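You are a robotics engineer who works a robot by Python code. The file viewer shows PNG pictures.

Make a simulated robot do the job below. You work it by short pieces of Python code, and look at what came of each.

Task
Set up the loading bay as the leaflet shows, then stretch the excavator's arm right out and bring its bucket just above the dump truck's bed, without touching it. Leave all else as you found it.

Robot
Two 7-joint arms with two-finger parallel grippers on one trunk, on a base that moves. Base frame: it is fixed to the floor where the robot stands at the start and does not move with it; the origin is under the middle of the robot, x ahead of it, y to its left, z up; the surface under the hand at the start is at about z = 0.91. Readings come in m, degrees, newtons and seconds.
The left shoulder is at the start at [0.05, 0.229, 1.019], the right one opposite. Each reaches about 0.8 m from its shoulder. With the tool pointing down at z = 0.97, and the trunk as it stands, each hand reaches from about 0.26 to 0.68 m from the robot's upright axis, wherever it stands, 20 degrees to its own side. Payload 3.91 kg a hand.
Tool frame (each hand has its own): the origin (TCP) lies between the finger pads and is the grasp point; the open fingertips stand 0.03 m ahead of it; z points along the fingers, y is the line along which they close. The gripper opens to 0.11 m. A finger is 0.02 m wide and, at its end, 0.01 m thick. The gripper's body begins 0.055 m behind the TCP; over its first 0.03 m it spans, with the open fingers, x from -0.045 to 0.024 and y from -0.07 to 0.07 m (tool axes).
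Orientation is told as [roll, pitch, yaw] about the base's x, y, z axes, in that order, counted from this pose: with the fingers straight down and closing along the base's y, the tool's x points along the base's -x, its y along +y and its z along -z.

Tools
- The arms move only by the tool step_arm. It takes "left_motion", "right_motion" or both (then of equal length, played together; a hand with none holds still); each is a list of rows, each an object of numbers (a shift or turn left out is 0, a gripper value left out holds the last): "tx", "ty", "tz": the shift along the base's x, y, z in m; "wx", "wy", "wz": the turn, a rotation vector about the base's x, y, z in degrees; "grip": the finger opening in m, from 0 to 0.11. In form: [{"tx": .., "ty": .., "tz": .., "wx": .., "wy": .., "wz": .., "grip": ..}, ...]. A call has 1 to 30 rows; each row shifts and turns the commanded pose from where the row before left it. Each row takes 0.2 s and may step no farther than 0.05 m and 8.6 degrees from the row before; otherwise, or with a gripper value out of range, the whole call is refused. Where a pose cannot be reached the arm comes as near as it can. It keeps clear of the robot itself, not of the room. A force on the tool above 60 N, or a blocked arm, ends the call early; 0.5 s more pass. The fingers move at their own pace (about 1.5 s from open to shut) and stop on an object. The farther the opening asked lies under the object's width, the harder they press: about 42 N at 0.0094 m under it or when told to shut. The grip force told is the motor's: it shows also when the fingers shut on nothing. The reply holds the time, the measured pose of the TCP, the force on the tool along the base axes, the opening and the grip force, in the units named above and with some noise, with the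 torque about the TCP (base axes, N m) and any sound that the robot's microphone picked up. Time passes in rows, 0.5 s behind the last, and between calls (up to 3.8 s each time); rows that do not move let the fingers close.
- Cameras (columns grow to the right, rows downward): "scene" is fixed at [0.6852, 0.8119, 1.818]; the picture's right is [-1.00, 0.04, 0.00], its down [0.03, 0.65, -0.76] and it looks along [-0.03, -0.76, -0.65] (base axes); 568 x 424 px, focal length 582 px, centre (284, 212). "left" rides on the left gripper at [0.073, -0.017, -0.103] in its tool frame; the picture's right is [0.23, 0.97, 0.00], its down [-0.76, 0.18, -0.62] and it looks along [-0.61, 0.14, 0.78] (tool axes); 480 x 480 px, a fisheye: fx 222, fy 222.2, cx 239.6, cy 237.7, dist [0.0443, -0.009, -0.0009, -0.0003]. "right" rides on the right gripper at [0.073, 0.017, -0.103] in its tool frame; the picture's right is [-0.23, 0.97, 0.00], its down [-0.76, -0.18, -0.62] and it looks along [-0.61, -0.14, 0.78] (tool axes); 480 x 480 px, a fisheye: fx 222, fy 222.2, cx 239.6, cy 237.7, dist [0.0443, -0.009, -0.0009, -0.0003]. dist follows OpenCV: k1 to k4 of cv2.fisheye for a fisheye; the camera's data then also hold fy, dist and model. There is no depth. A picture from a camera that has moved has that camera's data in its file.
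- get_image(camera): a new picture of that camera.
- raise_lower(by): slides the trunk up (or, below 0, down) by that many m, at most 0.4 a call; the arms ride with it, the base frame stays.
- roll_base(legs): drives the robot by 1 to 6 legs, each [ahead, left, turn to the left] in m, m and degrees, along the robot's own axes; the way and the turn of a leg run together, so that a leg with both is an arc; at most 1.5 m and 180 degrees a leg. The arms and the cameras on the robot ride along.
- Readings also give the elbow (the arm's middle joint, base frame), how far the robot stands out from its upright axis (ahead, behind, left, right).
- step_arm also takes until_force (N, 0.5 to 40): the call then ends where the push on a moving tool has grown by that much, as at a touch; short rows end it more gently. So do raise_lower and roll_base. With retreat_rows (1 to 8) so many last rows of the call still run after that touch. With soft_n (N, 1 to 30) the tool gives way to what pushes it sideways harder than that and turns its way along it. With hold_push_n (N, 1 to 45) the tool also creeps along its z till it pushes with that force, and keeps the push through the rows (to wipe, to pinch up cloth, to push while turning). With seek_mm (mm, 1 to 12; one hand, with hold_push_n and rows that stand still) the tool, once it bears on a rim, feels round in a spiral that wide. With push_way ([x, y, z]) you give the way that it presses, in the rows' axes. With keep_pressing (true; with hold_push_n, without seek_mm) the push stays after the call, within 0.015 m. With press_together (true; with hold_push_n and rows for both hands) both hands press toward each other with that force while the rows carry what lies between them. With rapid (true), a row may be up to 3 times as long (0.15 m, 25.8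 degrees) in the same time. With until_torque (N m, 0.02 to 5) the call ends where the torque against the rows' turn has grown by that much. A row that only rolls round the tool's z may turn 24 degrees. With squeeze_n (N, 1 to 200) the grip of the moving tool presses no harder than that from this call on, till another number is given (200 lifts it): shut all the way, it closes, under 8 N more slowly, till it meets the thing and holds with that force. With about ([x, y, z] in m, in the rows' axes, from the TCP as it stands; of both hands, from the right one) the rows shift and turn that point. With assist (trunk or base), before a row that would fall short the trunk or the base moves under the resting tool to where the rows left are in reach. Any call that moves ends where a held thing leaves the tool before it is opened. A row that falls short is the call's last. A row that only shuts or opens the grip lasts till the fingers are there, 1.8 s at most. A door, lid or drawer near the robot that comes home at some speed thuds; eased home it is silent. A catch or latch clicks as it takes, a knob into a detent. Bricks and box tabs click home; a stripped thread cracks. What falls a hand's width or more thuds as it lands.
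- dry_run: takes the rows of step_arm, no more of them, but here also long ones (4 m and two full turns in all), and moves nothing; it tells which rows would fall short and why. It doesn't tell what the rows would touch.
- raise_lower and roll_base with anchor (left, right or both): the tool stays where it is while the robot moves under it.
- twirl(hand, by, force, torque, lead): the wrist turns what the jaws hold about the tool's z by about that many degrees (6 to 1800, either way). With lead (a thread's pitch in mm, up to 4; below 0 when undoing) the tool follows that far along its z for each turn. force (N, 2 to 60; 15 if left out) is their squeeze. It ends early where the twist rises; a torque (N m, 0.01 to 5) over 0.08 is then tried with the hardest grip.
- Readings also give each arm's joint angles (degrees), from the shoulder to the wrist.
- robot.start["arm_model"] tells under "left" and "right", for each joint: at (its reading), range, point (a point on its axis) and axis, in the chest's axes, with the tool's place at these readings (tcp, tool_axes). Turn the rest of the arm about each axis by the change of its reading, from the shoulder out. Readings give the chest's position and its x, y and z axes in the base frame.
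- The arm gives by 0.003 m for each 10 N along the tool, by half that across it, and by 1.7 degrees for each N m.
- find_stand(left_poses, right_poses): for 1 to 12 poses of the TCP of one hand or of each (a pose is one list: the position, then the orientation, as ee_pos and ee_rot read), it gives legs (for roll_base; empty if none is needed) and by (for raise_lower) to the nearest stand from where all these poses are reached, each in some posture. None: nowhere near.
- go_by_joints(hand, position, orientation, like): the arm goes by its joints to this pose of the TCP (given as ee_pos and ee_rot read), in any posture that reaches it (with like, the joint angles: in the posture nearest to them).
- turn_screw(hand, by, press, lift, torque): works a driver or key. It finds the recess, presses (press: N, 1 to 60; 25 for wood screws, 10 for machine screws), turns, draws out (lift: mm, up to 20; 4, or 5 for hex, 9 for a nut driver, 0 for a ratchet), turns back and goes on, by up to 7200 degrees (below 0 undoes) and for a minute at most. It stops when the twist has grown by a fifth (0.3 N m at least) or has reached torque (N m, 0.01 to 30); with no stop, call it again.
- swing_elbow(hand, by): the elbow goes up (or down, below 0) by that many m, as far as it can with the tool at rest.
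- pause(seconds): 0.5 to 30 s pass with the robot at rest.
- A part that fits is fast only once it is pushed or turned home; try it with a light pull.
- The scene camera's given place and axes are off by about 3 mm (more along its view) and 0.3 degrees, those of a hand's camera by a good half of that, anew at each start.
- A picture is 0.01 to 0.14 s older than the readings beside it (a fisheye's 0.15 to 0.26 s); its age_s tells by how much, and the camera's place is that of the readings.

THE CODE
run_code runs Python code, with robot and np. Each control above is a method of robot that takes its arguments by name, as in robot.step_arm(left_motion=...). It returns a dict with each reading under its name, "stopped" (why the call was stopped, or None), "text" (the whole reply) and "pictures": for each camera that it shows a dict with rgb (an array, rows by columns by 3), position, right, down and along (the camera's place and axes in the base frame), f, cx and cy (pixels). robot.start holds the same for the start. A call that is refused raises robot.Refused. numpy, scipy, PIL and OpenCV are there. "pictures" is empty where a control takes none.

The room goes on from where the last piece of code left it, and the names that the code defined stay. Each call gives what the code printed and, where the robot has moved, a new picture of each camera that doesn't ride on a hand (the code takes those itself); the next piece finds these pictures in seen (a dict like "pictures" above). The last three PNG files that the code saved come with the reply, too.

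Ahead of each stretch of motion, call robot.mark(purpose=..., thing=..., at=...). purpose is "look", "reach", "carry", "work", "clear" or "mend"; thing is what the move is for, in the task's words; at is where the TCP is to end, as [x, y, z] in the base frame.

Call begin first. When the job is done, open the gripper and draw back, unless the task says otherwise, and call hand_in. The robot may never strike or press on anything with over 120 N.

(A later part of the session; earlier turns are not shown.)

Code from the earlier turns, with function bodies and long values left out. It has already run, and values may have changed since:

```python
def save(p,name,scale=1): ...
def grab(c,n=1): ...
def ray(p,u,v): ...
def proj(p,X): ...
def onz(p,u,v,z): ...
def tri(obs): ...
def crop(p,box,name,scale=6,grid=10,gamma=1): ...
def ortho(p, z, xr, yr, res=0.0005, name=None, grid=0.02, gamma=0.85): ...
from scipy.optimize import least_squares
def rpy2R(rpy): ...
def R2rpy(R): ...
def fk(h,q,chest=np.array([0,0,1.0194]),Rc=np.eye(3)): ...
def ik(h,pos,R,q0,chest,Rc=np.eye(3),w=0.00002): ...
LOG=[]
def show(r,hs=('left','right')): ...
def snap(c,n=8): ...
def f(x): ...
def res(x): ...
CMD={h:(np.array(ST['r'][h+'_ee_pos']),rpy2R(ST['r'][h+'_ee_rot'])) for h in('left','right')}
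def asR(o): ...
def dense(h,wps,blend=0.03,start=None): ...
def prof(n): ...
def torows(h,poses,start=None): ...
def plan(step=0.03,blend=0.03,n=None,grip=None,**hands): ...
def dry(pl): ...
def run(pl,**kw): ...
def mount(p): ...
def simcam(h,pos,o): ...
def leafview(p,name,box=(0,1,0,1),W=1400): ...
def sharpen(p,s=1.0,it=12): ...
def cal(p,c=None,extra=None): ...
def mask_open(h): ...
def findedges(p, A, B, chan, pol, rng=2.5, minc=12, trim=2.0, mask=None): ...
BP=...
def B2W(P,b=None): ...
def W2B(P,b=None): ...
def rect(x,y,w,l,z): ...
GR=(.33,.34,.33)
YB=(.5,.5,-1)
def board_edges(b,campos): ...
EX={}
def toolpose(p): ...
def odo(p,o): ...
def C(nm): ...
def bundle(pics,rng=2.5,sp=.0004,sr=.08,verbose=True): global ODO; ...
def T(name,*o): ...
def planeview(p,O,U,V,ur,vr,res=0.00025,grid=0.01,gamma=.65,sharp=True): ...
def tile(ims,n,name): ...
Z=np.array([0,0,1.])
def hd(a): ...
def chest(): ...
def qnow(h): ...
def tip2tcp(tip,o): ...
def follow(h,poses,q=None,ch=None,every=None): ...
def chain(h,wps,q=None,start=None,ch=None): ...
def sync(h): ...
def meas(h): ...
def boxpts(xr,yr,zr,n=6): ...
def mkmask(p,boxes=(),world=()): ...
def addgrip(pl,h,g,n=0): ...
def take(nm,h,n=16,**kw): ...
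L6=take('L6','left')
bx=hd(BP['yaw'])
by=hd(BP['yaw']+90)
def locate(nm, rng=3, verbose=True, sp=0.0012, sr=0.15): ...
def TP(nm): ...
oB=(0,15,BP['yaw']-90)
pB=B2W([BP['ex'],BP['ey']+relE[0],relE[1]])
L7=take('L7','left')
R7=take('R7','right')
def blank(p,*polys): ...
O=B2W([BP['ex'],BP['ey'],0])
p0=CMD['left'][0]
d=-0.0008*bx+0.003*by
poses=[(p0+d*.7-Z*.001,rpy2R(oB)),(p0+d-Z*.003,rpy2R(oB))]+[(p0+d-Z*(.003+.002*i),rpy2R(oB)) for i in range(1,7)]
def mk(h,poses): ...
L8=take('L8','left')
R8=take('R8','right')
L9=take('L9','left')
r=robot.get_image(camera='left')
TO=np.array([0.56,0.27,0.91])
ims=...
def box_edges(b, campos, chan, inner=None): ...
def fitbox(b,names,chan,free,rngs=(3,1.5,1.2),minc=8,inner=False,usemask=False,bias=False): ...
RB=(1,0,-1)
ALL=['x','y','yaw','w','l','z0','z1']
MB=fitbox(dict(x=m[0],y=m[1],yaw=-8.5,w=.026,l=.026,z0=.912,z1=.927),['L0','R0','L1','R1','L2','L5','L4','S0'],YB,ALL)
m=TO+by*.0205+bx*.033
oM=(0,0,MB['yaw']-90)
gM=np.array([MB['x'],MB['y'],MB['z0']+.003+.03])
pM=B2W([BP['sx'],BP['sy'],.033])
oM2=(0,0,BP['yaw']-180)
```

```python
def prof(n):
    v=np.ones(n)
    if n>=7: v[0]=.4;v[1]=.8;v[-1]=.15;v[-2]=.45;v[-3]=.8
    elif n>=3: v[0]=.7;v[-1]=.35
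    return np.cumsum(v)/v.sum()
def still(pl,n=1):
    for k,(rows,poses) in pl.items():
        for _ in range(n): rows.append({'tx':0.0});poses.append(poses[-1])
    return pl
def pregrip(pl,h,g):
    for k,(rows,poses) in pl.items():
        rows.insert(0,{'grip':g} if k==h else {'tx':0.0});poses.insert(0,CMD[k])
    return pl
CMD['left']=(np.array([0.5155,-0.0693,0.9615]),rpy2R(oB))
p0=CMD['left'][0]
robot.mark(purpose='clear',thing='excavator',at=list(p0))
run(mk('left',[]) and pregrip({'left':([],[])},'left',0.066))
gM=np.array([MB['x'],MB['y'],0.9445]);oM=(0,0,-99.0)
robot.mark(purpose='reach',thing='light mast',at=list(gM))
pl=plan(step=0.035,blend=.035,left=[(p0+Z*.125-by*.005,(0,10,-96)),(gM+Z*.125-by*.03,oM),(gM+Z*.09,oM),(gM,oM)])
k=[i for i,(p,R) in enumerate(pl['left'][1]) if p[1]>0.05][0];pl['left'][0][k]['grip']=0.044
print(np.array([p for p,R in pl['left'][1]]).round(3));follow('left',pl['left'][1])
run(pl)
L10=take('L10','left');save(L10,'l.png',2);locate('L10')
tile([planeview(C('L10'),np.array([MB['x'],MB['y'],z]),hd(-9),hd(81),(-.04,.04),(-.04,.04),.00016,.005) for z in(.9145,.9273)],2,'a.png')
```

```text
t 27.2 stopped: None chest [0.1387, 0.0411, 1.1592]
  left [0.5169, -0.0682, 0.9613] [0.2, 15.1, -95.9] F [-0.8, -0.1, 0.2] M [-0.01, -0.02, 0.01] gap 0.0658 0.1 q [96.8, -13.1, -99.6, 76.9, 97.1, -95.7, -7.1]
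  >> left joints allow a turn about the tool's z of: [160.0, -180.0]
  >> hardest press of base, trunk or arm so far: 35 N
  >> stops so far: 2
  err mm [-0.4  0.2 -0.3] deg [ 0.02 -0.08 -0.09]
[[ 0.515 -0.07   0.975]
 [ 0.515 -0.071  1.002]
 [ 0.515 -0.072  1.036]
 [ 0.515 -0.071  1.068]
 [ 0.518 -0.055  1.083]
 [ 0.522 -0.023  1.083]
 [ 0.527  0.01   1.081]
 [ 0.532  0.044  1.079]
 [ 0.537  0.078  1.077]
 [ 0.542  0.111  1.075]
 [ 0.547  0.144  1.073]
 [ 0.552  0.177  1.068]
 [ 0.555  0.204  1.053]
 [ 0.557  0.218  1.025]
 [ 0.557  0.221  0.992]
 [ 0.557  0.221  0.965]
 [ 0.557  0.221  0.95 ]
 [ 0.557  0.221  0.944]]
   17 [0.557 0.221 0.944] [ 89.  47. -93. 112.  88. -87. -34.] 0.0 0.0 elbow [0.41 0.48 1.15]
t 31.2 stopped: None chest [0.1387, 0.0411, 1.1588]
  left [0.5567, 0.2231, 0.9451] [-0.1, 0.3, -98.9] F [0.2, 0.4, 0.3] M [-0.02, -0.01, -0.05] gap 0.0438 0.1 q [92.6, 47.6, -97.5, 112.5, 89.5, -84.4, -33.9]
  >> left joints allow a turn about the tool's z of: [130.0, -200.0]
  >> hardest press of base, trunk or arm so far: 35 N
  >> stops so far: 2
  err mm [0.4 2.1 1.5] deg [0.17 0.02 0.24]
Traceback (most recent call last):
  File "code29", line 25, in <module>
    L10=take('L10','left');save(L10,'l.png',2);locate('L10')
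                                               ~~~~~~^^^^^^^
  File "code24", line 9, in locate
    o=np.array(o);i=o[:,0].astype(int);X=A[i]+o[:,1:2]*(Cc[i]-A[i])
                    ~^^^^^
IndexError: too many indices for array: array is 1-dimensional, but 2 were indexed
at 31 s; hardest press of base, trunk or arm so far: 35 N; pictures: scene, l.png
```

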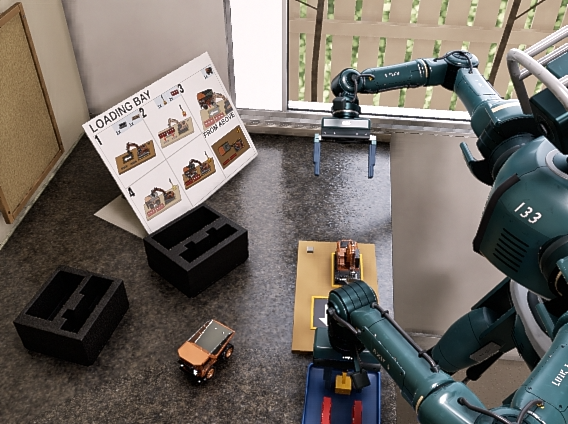

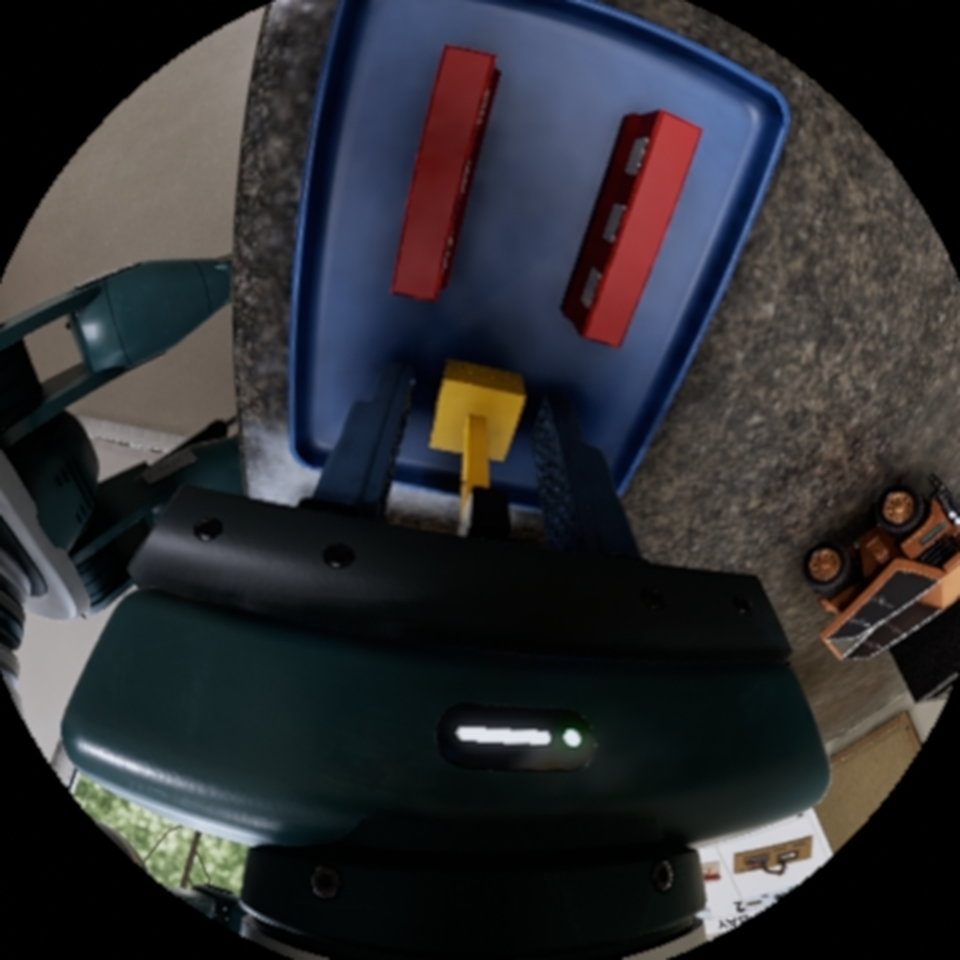

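```python
run(pregrip({'left':([],[])},'left',0.0),squeeze_n=40)
L11=take('L11','left');R11=take('R11','right');S11=take('S11','scene')
t,R=TP('L11');print(t,R2rpy(R))
tile([planeview(C('L11'),t+R[:,2]*z,R[:,1],R[:,0],(-.03,.03),(-.03,.03),.0001,.005) for z in(.018,.034)],2,'a.png')
M2=fitbox(dict(MB,x=t[0],y=t[1]-.001,w=.026,l=.026,z0=.9115),['L11'],YB,['x','y','yaw','w','l'],inner=True)
print(R.T@(np.array([M2['x'],M2['y'],M2['z1']])-t))
tile([planeview(C('L11'),np.array([.57,.292,z]),hd(-9),hd(81),(-.045,.045),(-.045,.045),.00015,.005) for z in(.9115,.935)],2,'b.png')
crop(sharpen(L11,.8),(395,230,480,340),'c.png',10,10,.6);
```

```text
t 31.9 stopped: None chest [0.1387, 0.0411, 1.1588]
  left [0.5568, 0.2231, 0.945] [-0.1, 0.2, -98.9] F [-0.2, 0.2, -0.1] M [-0.01, 0.01, -0.02] gap 0.0252 41.7 q [92.6, 47.6, -97.5, 112.5, 89.4, -84.4, -33.9]
  >> left joints allow a turn about the tool's z of: [130.0, -200.0]
  >> hardest press of base, trunk or arm so far: 35 N
  >> stops so far: 2
  err mm [0.4 2.1 1.4] deg [0.16 0.02 0.24]
[0.5574 0.2235 0.9459] [ -0.0469   0.1577 -98.756 ]
{'x': 0.5577, 'y': 0.2223, 'yaw': -7.9128, 'w': 0.0255, 'l': 0.0261, 'z0': 0.9115, 'z1': 0.9273, 'bias': 0.0} 212 med 0.21
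[-0.0012  0.0005  0.0186]
at 32 s; hardest press of base, trunk or arm so far: 35 N; pictures: scene, a.png, b.png, c.png
```

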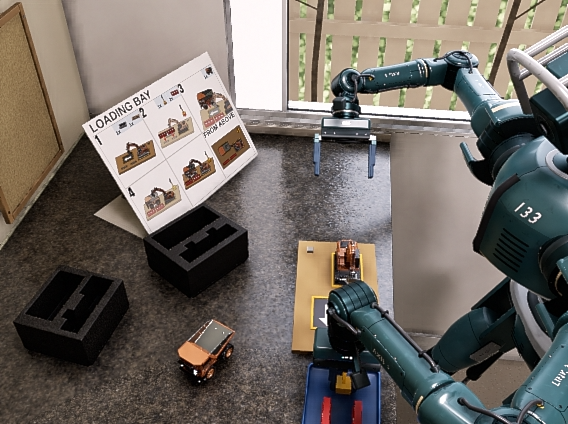

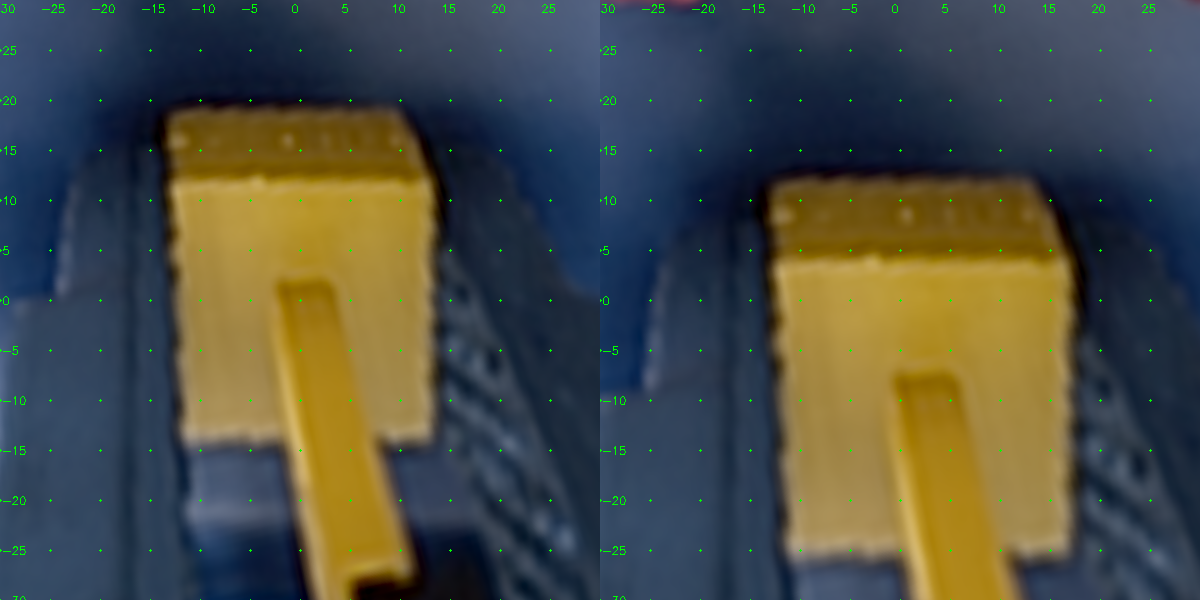

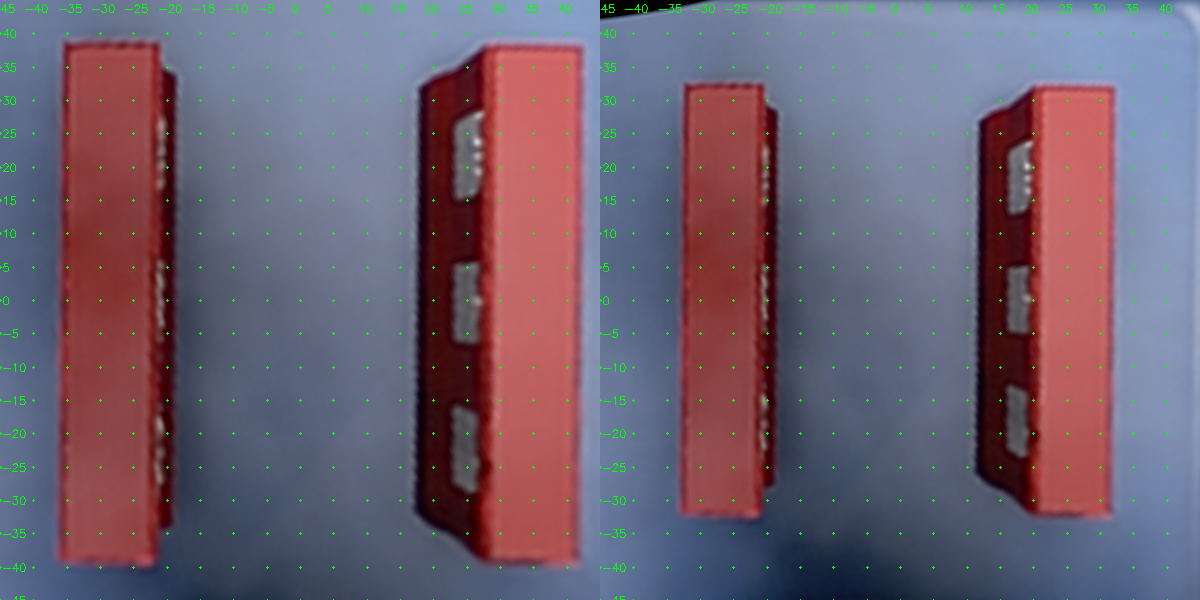

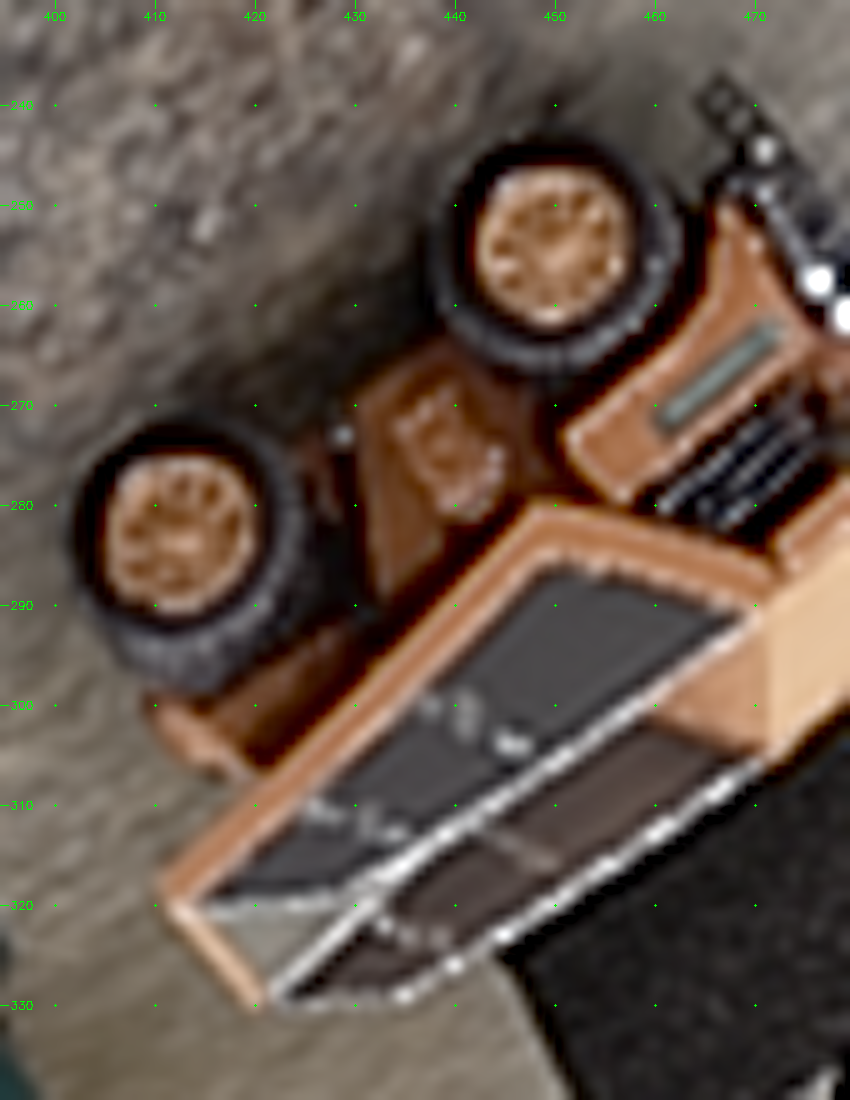

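```python
relM=np.array([-.0011,.0004,.034])
CMD['left']=(np.array([0.557,0.2228,0.9452]),rpy2R((-.08,.2,-98.85)))
oM2=rpy2R((0,0.15,BP['yaw']-180));pM=B2W([BP['sx'],BP['sy'],0])-oM2@relM
robot.mark(purpose='carry',thing='light mast',at=list(pM))
p0=CMD['left'][0]
pl=still(plan(step=0.03,blend=.03,left=[(p0+Z*.075,oM),((0.605,0.04,1.035),(0,0,-150)),(pM+Z*.06,oM2),(pM+Z*.0125,oM2)]))
follow('left',pl['left'][1]);dry(pl);run(pl)
L12=take('L12','left',boxes=[((-.016,.014),(-.015,.015),(.016,.036)),((-.016,.016),(-.005,.005),(-.045,.02))]);R12=take('R12','right')
save(L12,'l.png',2);save(R12,'r.png',2)
```

```text
19 [ 0.591 -0.119  0.967] [  92.  -17.  -93.   55.   93.  -88. -114.] 0.0 0.0 elbow [0.48 0.16 1.17]
20 rows; every row is in reach
t 36.2 stopped: None chest [0.1387, 0.0411, 1.1595]
  left [0.5898, -0.1192, 0.9682] [0.2, 0.1, 174.0] F [0.3, -0.1, 0.2] M [-0.04, -0.03, -0.02] gap 0.0252 42.0 q [90.9, -16.3, -91.9, 56.2, 91.9, -88.5, -113.5]
  >> left joints allow a turn about the tool's z of: [50.0, -290.0]
  >> hardest press of base, trunk or arm so far: 35 N
  >> stops so far: 2
  err mm [-1.6 -0.6  0.3] deg [-0.05  0.13 -0.07]
at 36 s; hardest press of base, trunk or arm so far: 35 N; pictures: scene, l.png, r.png
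```

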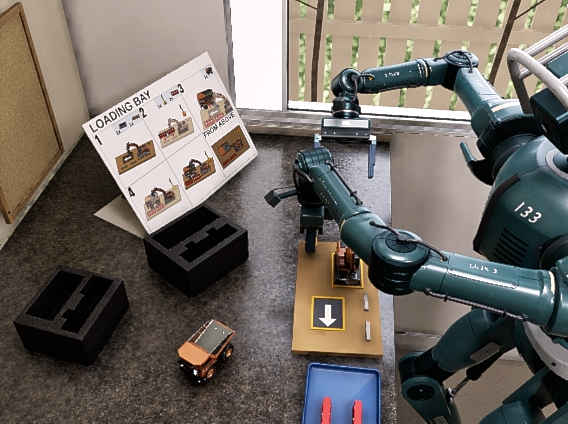

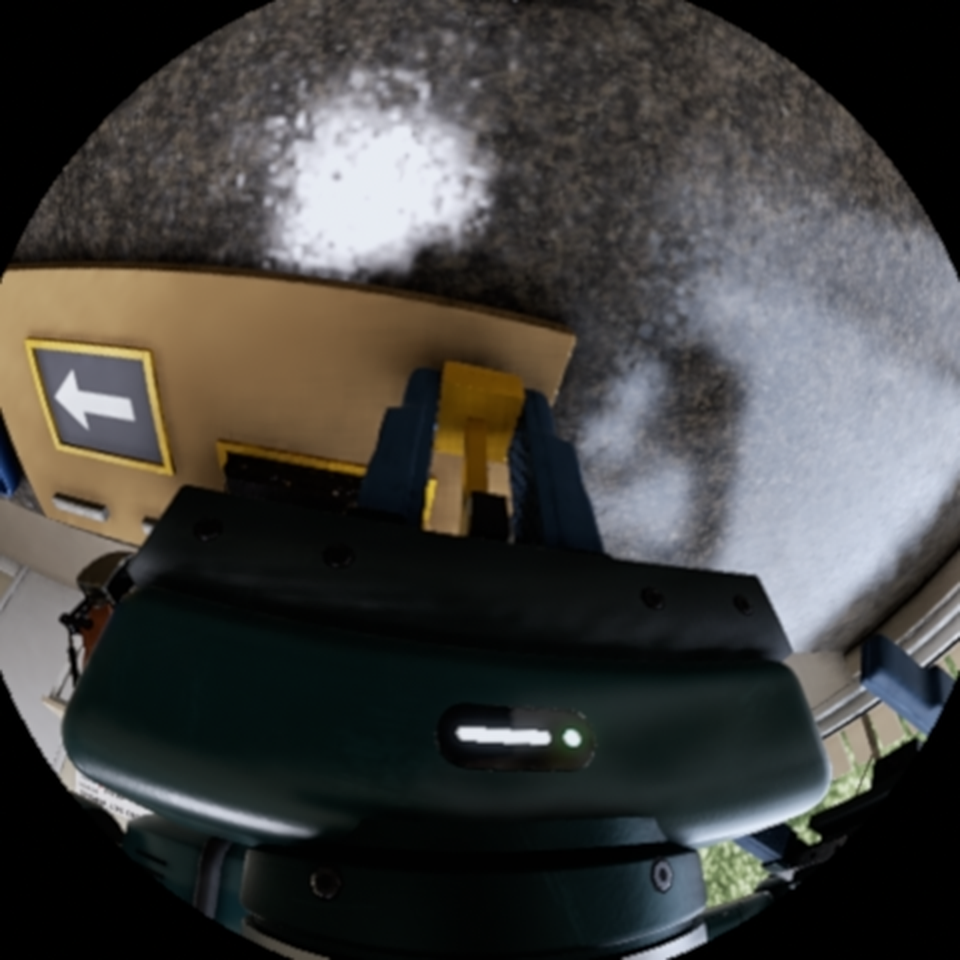

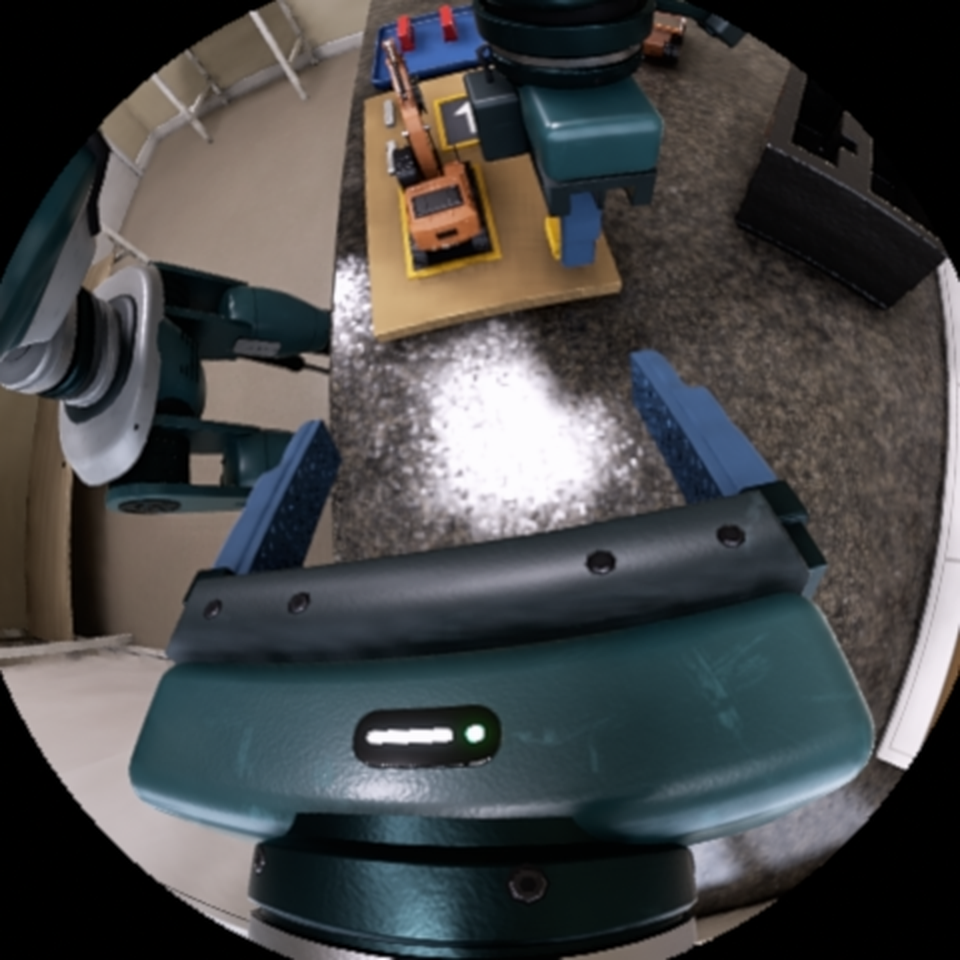

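```python
_be=board_edges
def board_edges(b,campos):
    A,Cc,meta=_be(b,campos);cb=W2B(campos,b);P=np.array(rect(0,0,b['W'],b['L'],0))
    for i in range(4):
        a,c=P[i],P[(i+1)%4];d=c-a
        if (cb-a)@np.array([d[1],-d[0],0])>0: A=np.vstack([A,B2W(a,b)]);Cc=np.vstack([Cc,B2W(c,b)]);meta=meta+[(GR,1,4)]
    return A,Cc,meta
blank(L12,[(105,215),(190,228),(225,235),(225,275),(105,260)])
locate('L12');t,R=TP('L12');print('mast bottom in board',(W2B(t+R@relM)-[BP['sx'],BP['sy'],0])*1000)
OS=B2W([BP['sx'],BP['sy'],0]);print('edges should be at',(BP['W']/2-BP['sx'])*1000,(-BP['L']/2-BP['sy'])*1000)
tile([planeview(C('L12'),OS+Z*z,bx,by,(-.035,.035),(-.04,.03),.00016,.005) for z in(0,.0125,.0285)]+[planeview(C(n),OS+Z*z,bx,by,(-.035,.035),(-.04,.03),.00016,.005) for z in(0,.0063) for n in('L1','R1','R5')],3,'a.png')
```

```text
L12 657 med 0.15 bias 0.13 tool [ 0.5909 -0.1195  0.9682] [  0.34  -0.16 173.91] vs reading [ 1.8 -0.3  0.6]
mast bottom in board [ 0.0863 -1.0412 13.3281]
edges should be at 27.442832598243193 -32.21422745382431
at 36 s; hardest press of base, trunk or arm so far: 35 N; pictures: a.png
```

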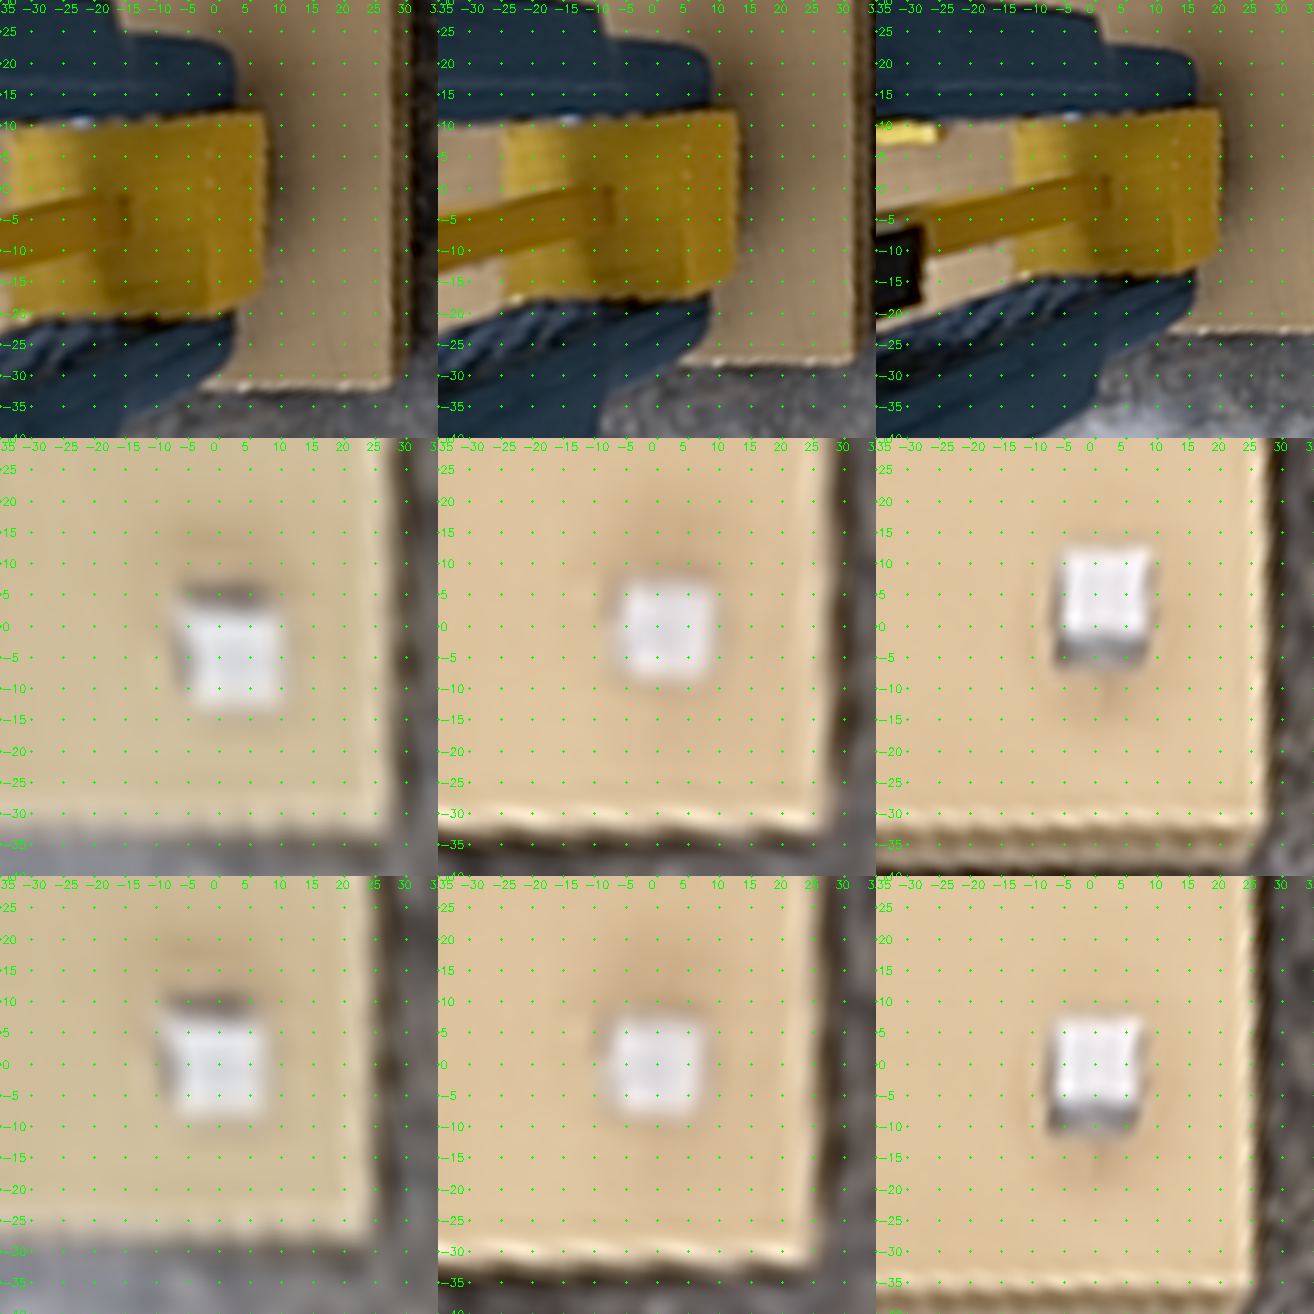

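```python
p0,R0_=CMD['left'];d=0.0006*by
poses=[(p0+d-Z*.003,R0_)]+[(p0+d-Z*(.003+.0018*i),R0_) for i in range(1,9)]
robot.mark(purpose='work',thing='light mast',at=list(pM))
run(mk('left',poses),until_force=10)
L13=take('L13','left');L13['mask']=L12['mask'];locate('L13');t,R=TP('L13');print('mast bottom in board',(W2B(t+R@relM)-[BP['sx'],BP['sy'],0])*1000)
R13=take('R13','right');crop(sharpen(R13,.8),(255,90,325,155),'a.png',10,10,.7);save(L13,'l.png',2)
```

```text
t 38.8 stopped: stopped in row 9 (left hand): the force on the tool changed by as much as was asked; the commanded pose now lies on the row's line, as far along as the tool got chest [0.1386, 0.0411, 1.1594]
  left [0.5918, -0.118, 0.9559] [0.2, 0.2, 174.0] F [0.0, -0.1, 0.4] M [-0.01, -0.01, 0.03] gap 0.0252 41.8 q [90.5, -16.3, -93.8, 56.0, 92.5, -86.8, -113.7]
  >> left joints allow a turn about the tool's z of: [50.0, -280.0]
  >> hardest press of base, trunk or arm so far: 35 N
  >> stops so far: 2
  >> stopped in row 9 (left hand): the force on the tool changed by as much as was asked; the commanded pose now lies on the row's line, as far along as the tool got
L13 622 med 0.19 bias 0.12 tool [ 0.592  -0.1193  0.9561] [  0.34  -0.15 173.95] vs reading [ 1.6 -0.9  0.4]
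mast bottom in board [ 1.1398 -0.7097  1.1719]
at 39 s; hardest press of base, trunk or arm so far: 35 N; pictures: scene, a.png, l.png
```

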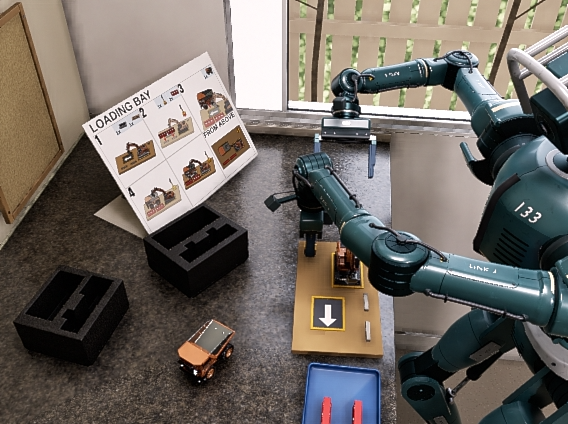

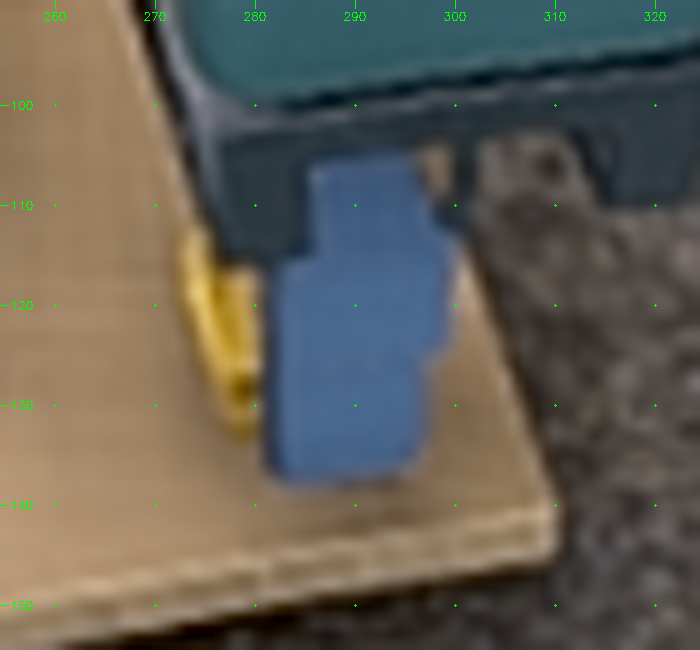

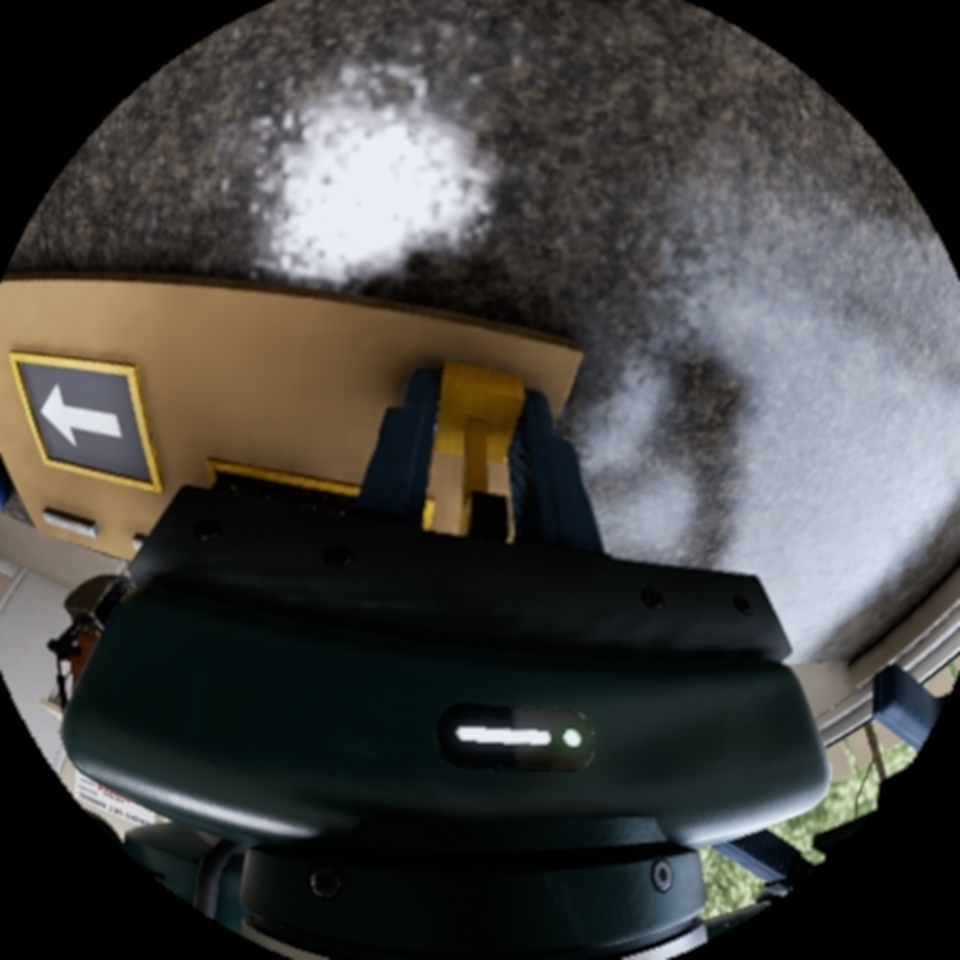

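```python
r=run(still({'left':([],[])},5),hold_push_n=25)
L14=take('L14','left');L14['mask']=L12['mask'];locate('L14');t,R=TP('L14');print('mast bottom in board',(W2B(t+R@relM)-[BP['sx'],BP['sy'],0])*1000)
tile([crop(sharpen(p,.8),(195,150,300,260),'a.png',6,10,.7) for p in(L13,L14)],2,'a.png')
```

```text
Traceback (most recent call last):
  File "code34", line 2, in <module>
    r=run(still({'left':([],[])},5),hold_push_n=25)
          ~~~~~^^^^^^^^^^^^^^^^^^^^
  File "code29", line 9, in still
    for _ in range(n): rows.append({'tx':0.0});poses.append(poses[-1])
                                                            ~~~~~^^^^
IndexError: list index out of range
at 39 s; hardest press of base, trunk or arm so far: 35 N; pictures: none, as the robot has not moved
```

```python
def hold(h,n): return mk(h,[CMD[h]]*n)
r=run(hold('left',5),hold_push_n=25)
L14=take('L14','left');L14['mask']=L12['mask'];locate('L14');t,R=TP('L14');print('mast bottom in board',(W2B(t+R@relM)-[BP['sx'],BP['sy'],0])*1000)
tile([crop(sharpen(p,.8),(195,150,300,260),'a.png',6,10,.7) for p in(L13,L14)],2,'a.png')
```

```text
t 39.9 stopped: None chest [0.1373, 0.0413, 1.1592]
  left [0.5917, -0.1181, 0.9558] [0.1, 0.4, 174.0] F [0.8, 1.3, 25.9] M [0.17, 0.12, -0.05] gap 0.0252 41.9 q [90.2, -16.6, -93.6, 55.5, 92.1, -86.9, -113.9]
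  >> left joints allow a turn about the tool's z of: [50.0, -280.0]
  >> hardest press of base, trunk or arm so far: 35 N
  >> stops so far: 2
L14 628 med 0.18 bias 0.13 tool [ 0.5917 -0.1192  0.9561] [  0.41   0.02 173.97] vs reading [ 0.5 -1.8 -0.6]
mast bottom in board [ 0.9296 -0.6902  1.1623]
at 40 s; hardest press of base, trunk or arm so far: 35 N; pictures: scene, a.png
```

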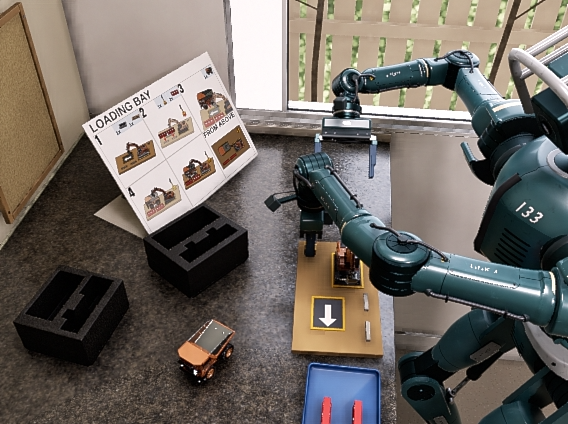

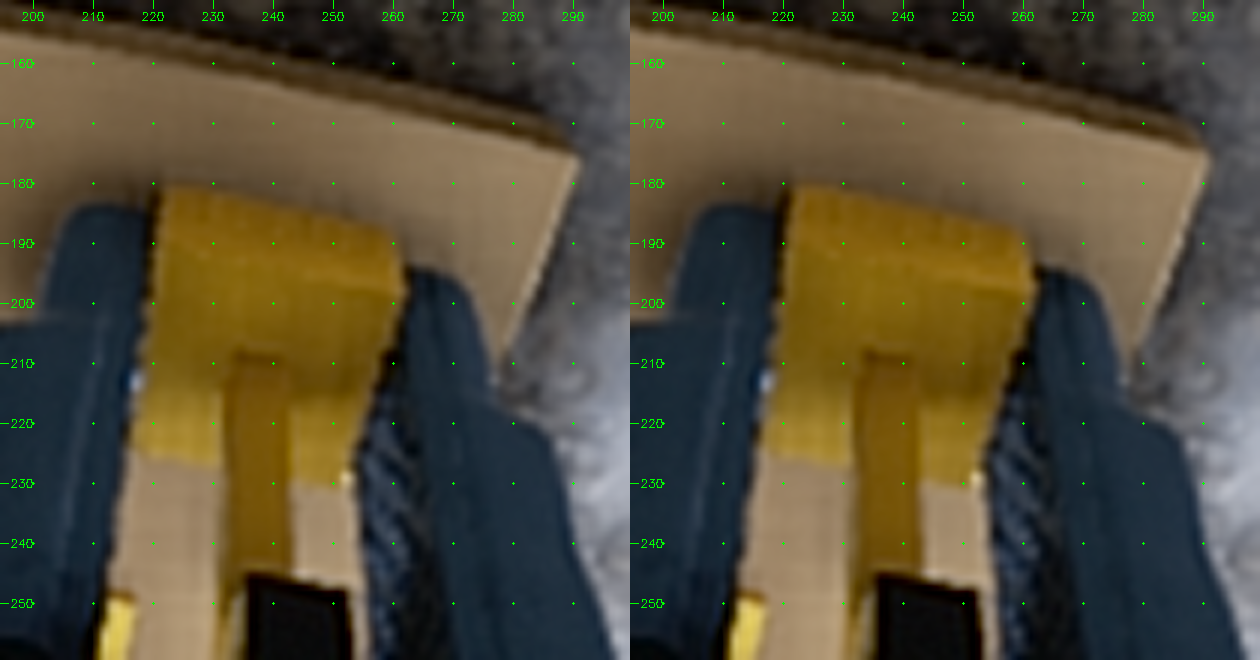

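```python
p0,R0_=CMD['left']
r=run(still(mk('left',[(p0+Z*.0007*i,R0_) for i in range(1,4)]),2),until_force=3)
L15=take('L15','left');L15['mask']=L12['mask'];locate('L15');t,R=TP('L15');print('mast bottom in board',(W2B(t+R@relM)-[BP['sx'],BP['sy'],0])*1000)
```

```text
t 40.8 stopped: stopped in row 2 (left hand): the force on the tool changed by as much as was asked; the commanded pose now lies on the row's line, as far along as the tool got chest [0.138, 0.0406, 1.1591]
  left [0.5919, -0.1181, 0.9559] [0.1, 0.3, 174.0] F [-1.0, 0.7, 0.7] M [0.02, 0.02, -0.02] gap 0.0252 41.9 q [90.1, -16.4, -93.2, 55.9, 91.8, -87.2, -113.7]
  >> left joints allow a turn about the tool's z of: [50.0, -290.0]
  >> hardest press of base, trunk or arm so far: 35 N
  >> stops so far: 2
  >> stopped in row 2 (left hand): the force on the tool changed by as much as was asked; the commanded pose now lies on the row's line, as far along as the tool got
L15 622 med 0.19 bias 0.14 tool [ 0.5921 -0.1193  0.9562] [  0.35  -0.23 173.95] vs reading [ 1.8 -1.5  0.4]
mast bottom in board [ 1.2233 -0.723   1.2801]
at 41 s; hardest press of base, trunk or arm so far: 35 N; pictures: scene
```

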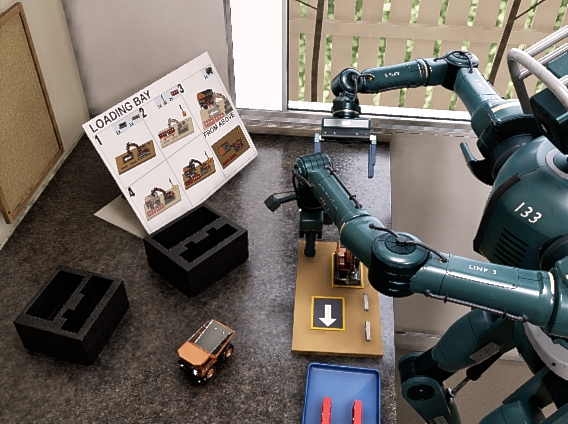

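```python
p0,R0_=CMD['left']
r=run(still(mk('left',[(p0+Z*.0006*i,R0_) for i in range(1,3)]),2))
L16=take('L16','left');L16['mask']=L12['mask'];locate('L16');t,R=TP('L16');print('mast bottom in board',(W2B(t+R@relM)-[BP['sx'],BP['sy'],0])*1000)
print(r['text'])
```

```text
t 41.8 stopped: None chest [0.1382, 0.0405, 1.1593]
  left [0.59, -0.1174, 0.9568] [0.2, 0.1, 173.9] F [-0.2, -0.1, -0.3] M [0.03, -0.03, -0.01] gap 0.0252 42.8 q [90.2, -16.3, -93.1, 55.9, 91.9, -87.3, -113.7]
  >> left joints allow a turn about the tool's z of: [50.0, -290.0]
  >> hardest press of base, trunk or arm so far: 35 N
  >> stops so far: 2
  err mm [-0.1 -0.1  0.5] deg [-0.05 -0.05 -0.03]
L16 627 med 0.18 bias 0.13 tool [ 0.592  -0.1192  0.9573] [  0.41  -0.16 173.93] vs reading [ 1.8 -1.2 -0.2]
mast bottom in board [ 1.1846 -0.6313  2.4109]
clock: 41.8
left_ee_pos: [0.59, -0.1174, 0.9568]
left_ee_rot: [0.2, 0.1, 173.9]
left_force: [-0.2, -0.1, -0.3]
left_mean force: [0.01, -0.05, 0.08]
left_moment: [0.03, -0.03, -0.01]
left_finger_gap: 0.0252
left_grip_force: 42.8
left_joint angles: [90.2, -16.3, -93.1, 55.9, 91.9, -87.3, -113.7]
left_elbow: [0.4796, 0.1656, 1.1588]
right_ee_pos: [0.5044, -0.2693, 1.0476]
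right_ee_rot: [0.2, 49.1, -96.0]
right_force: [0.3, -0.1, -0.4]
right_mean force: [-0.23, -0.18, -0.24]
right_moment: [-0.03, 0.0, 0.01]
right_finger_gap: 0.1099
right_grip_force: 0.0
right_joint angles: [110.0, 90.9, -107.4, 111.6, -44.1, 71.8, -69.9]
right_elbow: [0.2046, -0.499, 1.1587]
left joints allow a turn about the tool's z of: [50.0, -290.0]
trunk travel left (down, up): [-0.379, 0.124]
robot x, y, heading: [0.1345, 0.0395, 0.0]
stands out: [0.554, 0.295, 0.295, 0.596]
chest position: [0.1382, 0.0405, 1.1593]
chest axes: [[1.0, -0.0023, 0.0], [0.0023, 1.0, 0.0], [0.0, 0.0, 1.0]]
hardest press of base, trunk or arm so far: 35 N
stops so far: 2
at 42 s; hardest press of base, trunk or arm so far: 35 N; pictures: scene
```

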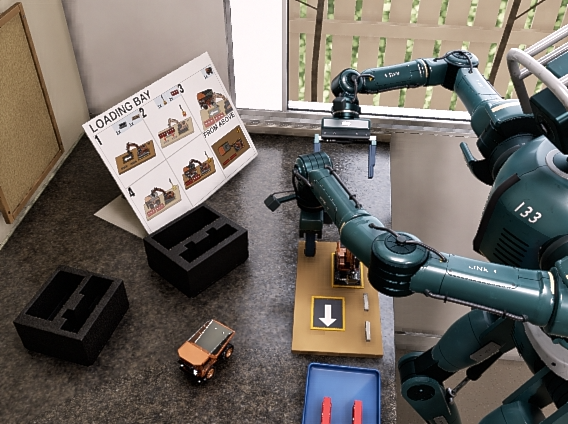

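```python
ks=set()
for r in LOG: ks|=set(r.keys())
print(ks)
for r in LOG[-4:-1]: print(r['text'],'\n')
R16=take('R16','right')
tile([crop(sharpen(p,.8),(190,75,260,145),'a.png',7,10,.6) for p in(R8,R11,R16)]+[crop(sharpen(p,.8),(250,90,320,160),'a.png',7,10,.6) for p in(R11,R13,R16)],3,'a.png')
tile([crop(sharpen(p,.8),(190,100,300,280),'b.png',4,10,.5) for p in(L6,L7,L8)],3,'b.png')
```

```text
{'left_joint angles', 'hardest press of base, trunk or arm so far', 'trunk travel left (down, up)', 'stopped in row 2 (right hand)', 'stopped', 'right_ee_pos', 'right_joint angles', 'chest axes', 'stops so far', "left joints allow a turn about the tool's z of", 'right_finger_gap', 'left_finger_gap', 'right_elbow', 'right_force', 'stands out', 'the right forearm leant on something, up to 30 N', 'stopped in row 2 (left hand)', 'the right forearm leant on something, up to 27 N', 'clock', 'stopped in row 5 (left hand)', 'left_mean force', 'right_moment', 'the right forearm leant on something, up to 43 N', 'robot x, y, heading', 'stopped in row 9 (left hand)', 'left_elbow', 'right_grip_force', 'right_mean force', 'left_ee_rot', "right joints allow a turn about the tool's z of", 'pictures', 'left_ee_pos', 'left_grip_force', 'left_force', 'right_ee_rot', 'stopped in leg 1', 'text', 'left_moment', 'chest position'}
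clock: 38.8
left_ee_pos: [0.5918, -0.118, 0.9559]
left_ee_rot: [0.2, 0.2, 174.0]
left_force: [0.0, -0.1, 0.4]
left_moment: [-0.01, -0.01, 0.03]
left_finger_gap: 0.0252
left_grip_force: 41.8
left_joint angles: [90.5, -16.3, -93.8, 56.0, 92.5, -86.8, -113.7]
left_elbow: [0.4802, 0.1607, 1.1581]
right_ee_pos: [0.5065, -0.2704, 1.0484]
right_ee_rot: [0.3, 49.0, -95.9]
right_force: [0.3, -0.1, 0.1]
right_moment: [-0.02, 0.03, -0.01]
right_finger_gap: 0.1099
right_grip_force: 0.0
right_joint angles: [110.1, 90.9, -107.3, 111.6, -44.1, 71.9, -69.7]
right_elbow: [0.2039, -0.5, 1.1576]
left joints allow a turn about the tool's z of: [50.0, -280.0]
trunk travel left (down, up): [-0.379, 0.124]
robot x, y, heading: [0.1345, 0.0395, 0.0]
stands out: [0.554, 0.295, 0.295, 0.596]
chest position: [0.1386, 0.0411, 1.1594]
chest axes: [[1.0, -0.0023, 0.0001], [0.0023, 1.0, 0.0], [-0.0001, 0.0, 1.0]]
hardest press of base, trunk or arm so far: 35 N
stops so far: 2
stopped in row 9 (left hand): the force on the tool changed by as much as was asked; the commanded pose now lies on the row's line, as far along as the tool got 

clock: 39.9
left_ee_pos: [0.5917, -0.1181, 0.9558]
left_ee_rot: [0.1, 0.4, 174.0]
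left_force: [0.8, 1.3, 25.9]
left_mean force: [-0.02, 0.82, 18.87]
left_moment: [0.17, 0.12, -0.05]
left_finger_gap: 0.0252
left_grip_force: 41.9
left_joint angles: [90.2, -16.6, -93.6, 55.5, 92.1, -86.9, -113.9]
left_elbow: [0.4789, 0.1615, 1.1588]
right_ee_pos: [0.5046, -0.2689, 1.0492]
right_ee_rot: [0.5, 49.1, -95.8]
right_force: [0.1, 0.3, 0.1]
right_mean force: [0.17, -0.17, -0.04]
right_moment: [0.01, -0.01, -0.01]
right_finger_gap: 0.1099
right_grip_force: 0.0
right_joint angles: [110.1, 90.9, -107.4, 111.6, -44.1, 71.8, -69.8]
right_elbow: [0.199, -0.4986, 1.1609]
left joints allow a turn about the tool's z of: [50.0, -280.0]
trunk travel left (down, up): [-0.379, 0.124]
robot x, y, heading: [0.1345, 0.0395, 0.0]
stands out: [0.553, 0.295, 0.295, 0.596]
chest position: [0.1373, 0.0413, 1.1592]
chest axes: [[1.0, -0.0023, 0.0019], [0.0023, 1.0, -0.0008], [-0.0019, 0.0008, 1.0]]
hardest press of base, trunk or arm so far: 35 N
stops so far: 2 

clock: 40.8
left_ee_pos: [0.5919, -0.1181, 0.9559]
left_ee_rot: [0.1, 0.3, 174.0]
left_force: [-1.0, 0.7, 0.7]
left_moment: [0.02, 0.02, -0.02]
left_finger_gap: 0.0252
left_grip_force: 41.9
left_joint angles: [90.1, -16.4, -93.2, 55.9, 91.8, -87.2, -113.7]
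left_elbow: [0.4796, 0.1656, 1.1588]
right_ee_pos: [0.5051, -0.2697, 1.0488]
right_ee_rot: [0.2, 49.1, -96.0]
right_force: [0.9, -1.3, 0.5]
right_moment: [-0.02, 0.01, 0.02]
right_finger_gap: 0.1099
right_grip_force: 0.0
right_joint angles: [110.2, 90.9, -107.3, 111.6, -44.1, 72.0, -69.7]
right_elbow: [0.204, -0.501, 1.1578]
left joints allow a turn about the tool's z of: [50.0, -290.0]
trunk travel left (down, up): [-0.379, 0.124]
robot x, y, heading: [0.1345, 0.0395, 0.0]
stands out: [0.554, 0.295, 0.295, 0.596]
chest position: [0.138, 0.0406, 1.1591]
chest axes: [[1.0, -0.0023, 0.0002], [0.0023, 1.0, -0.0001], [-0.0002, 0.0001, 1.0]]
hardest press of base, trunk or arm so far: 35 N
stops so far: 2
stopped in row 2 (left hand): the force on the tool changed by as much as was asked; the commanded pose now lies on the row's line, as far along as the tool got
at 42 s; hardest press of base, trunk or arm so far: 35 N; pictures: a.png, b.png
```

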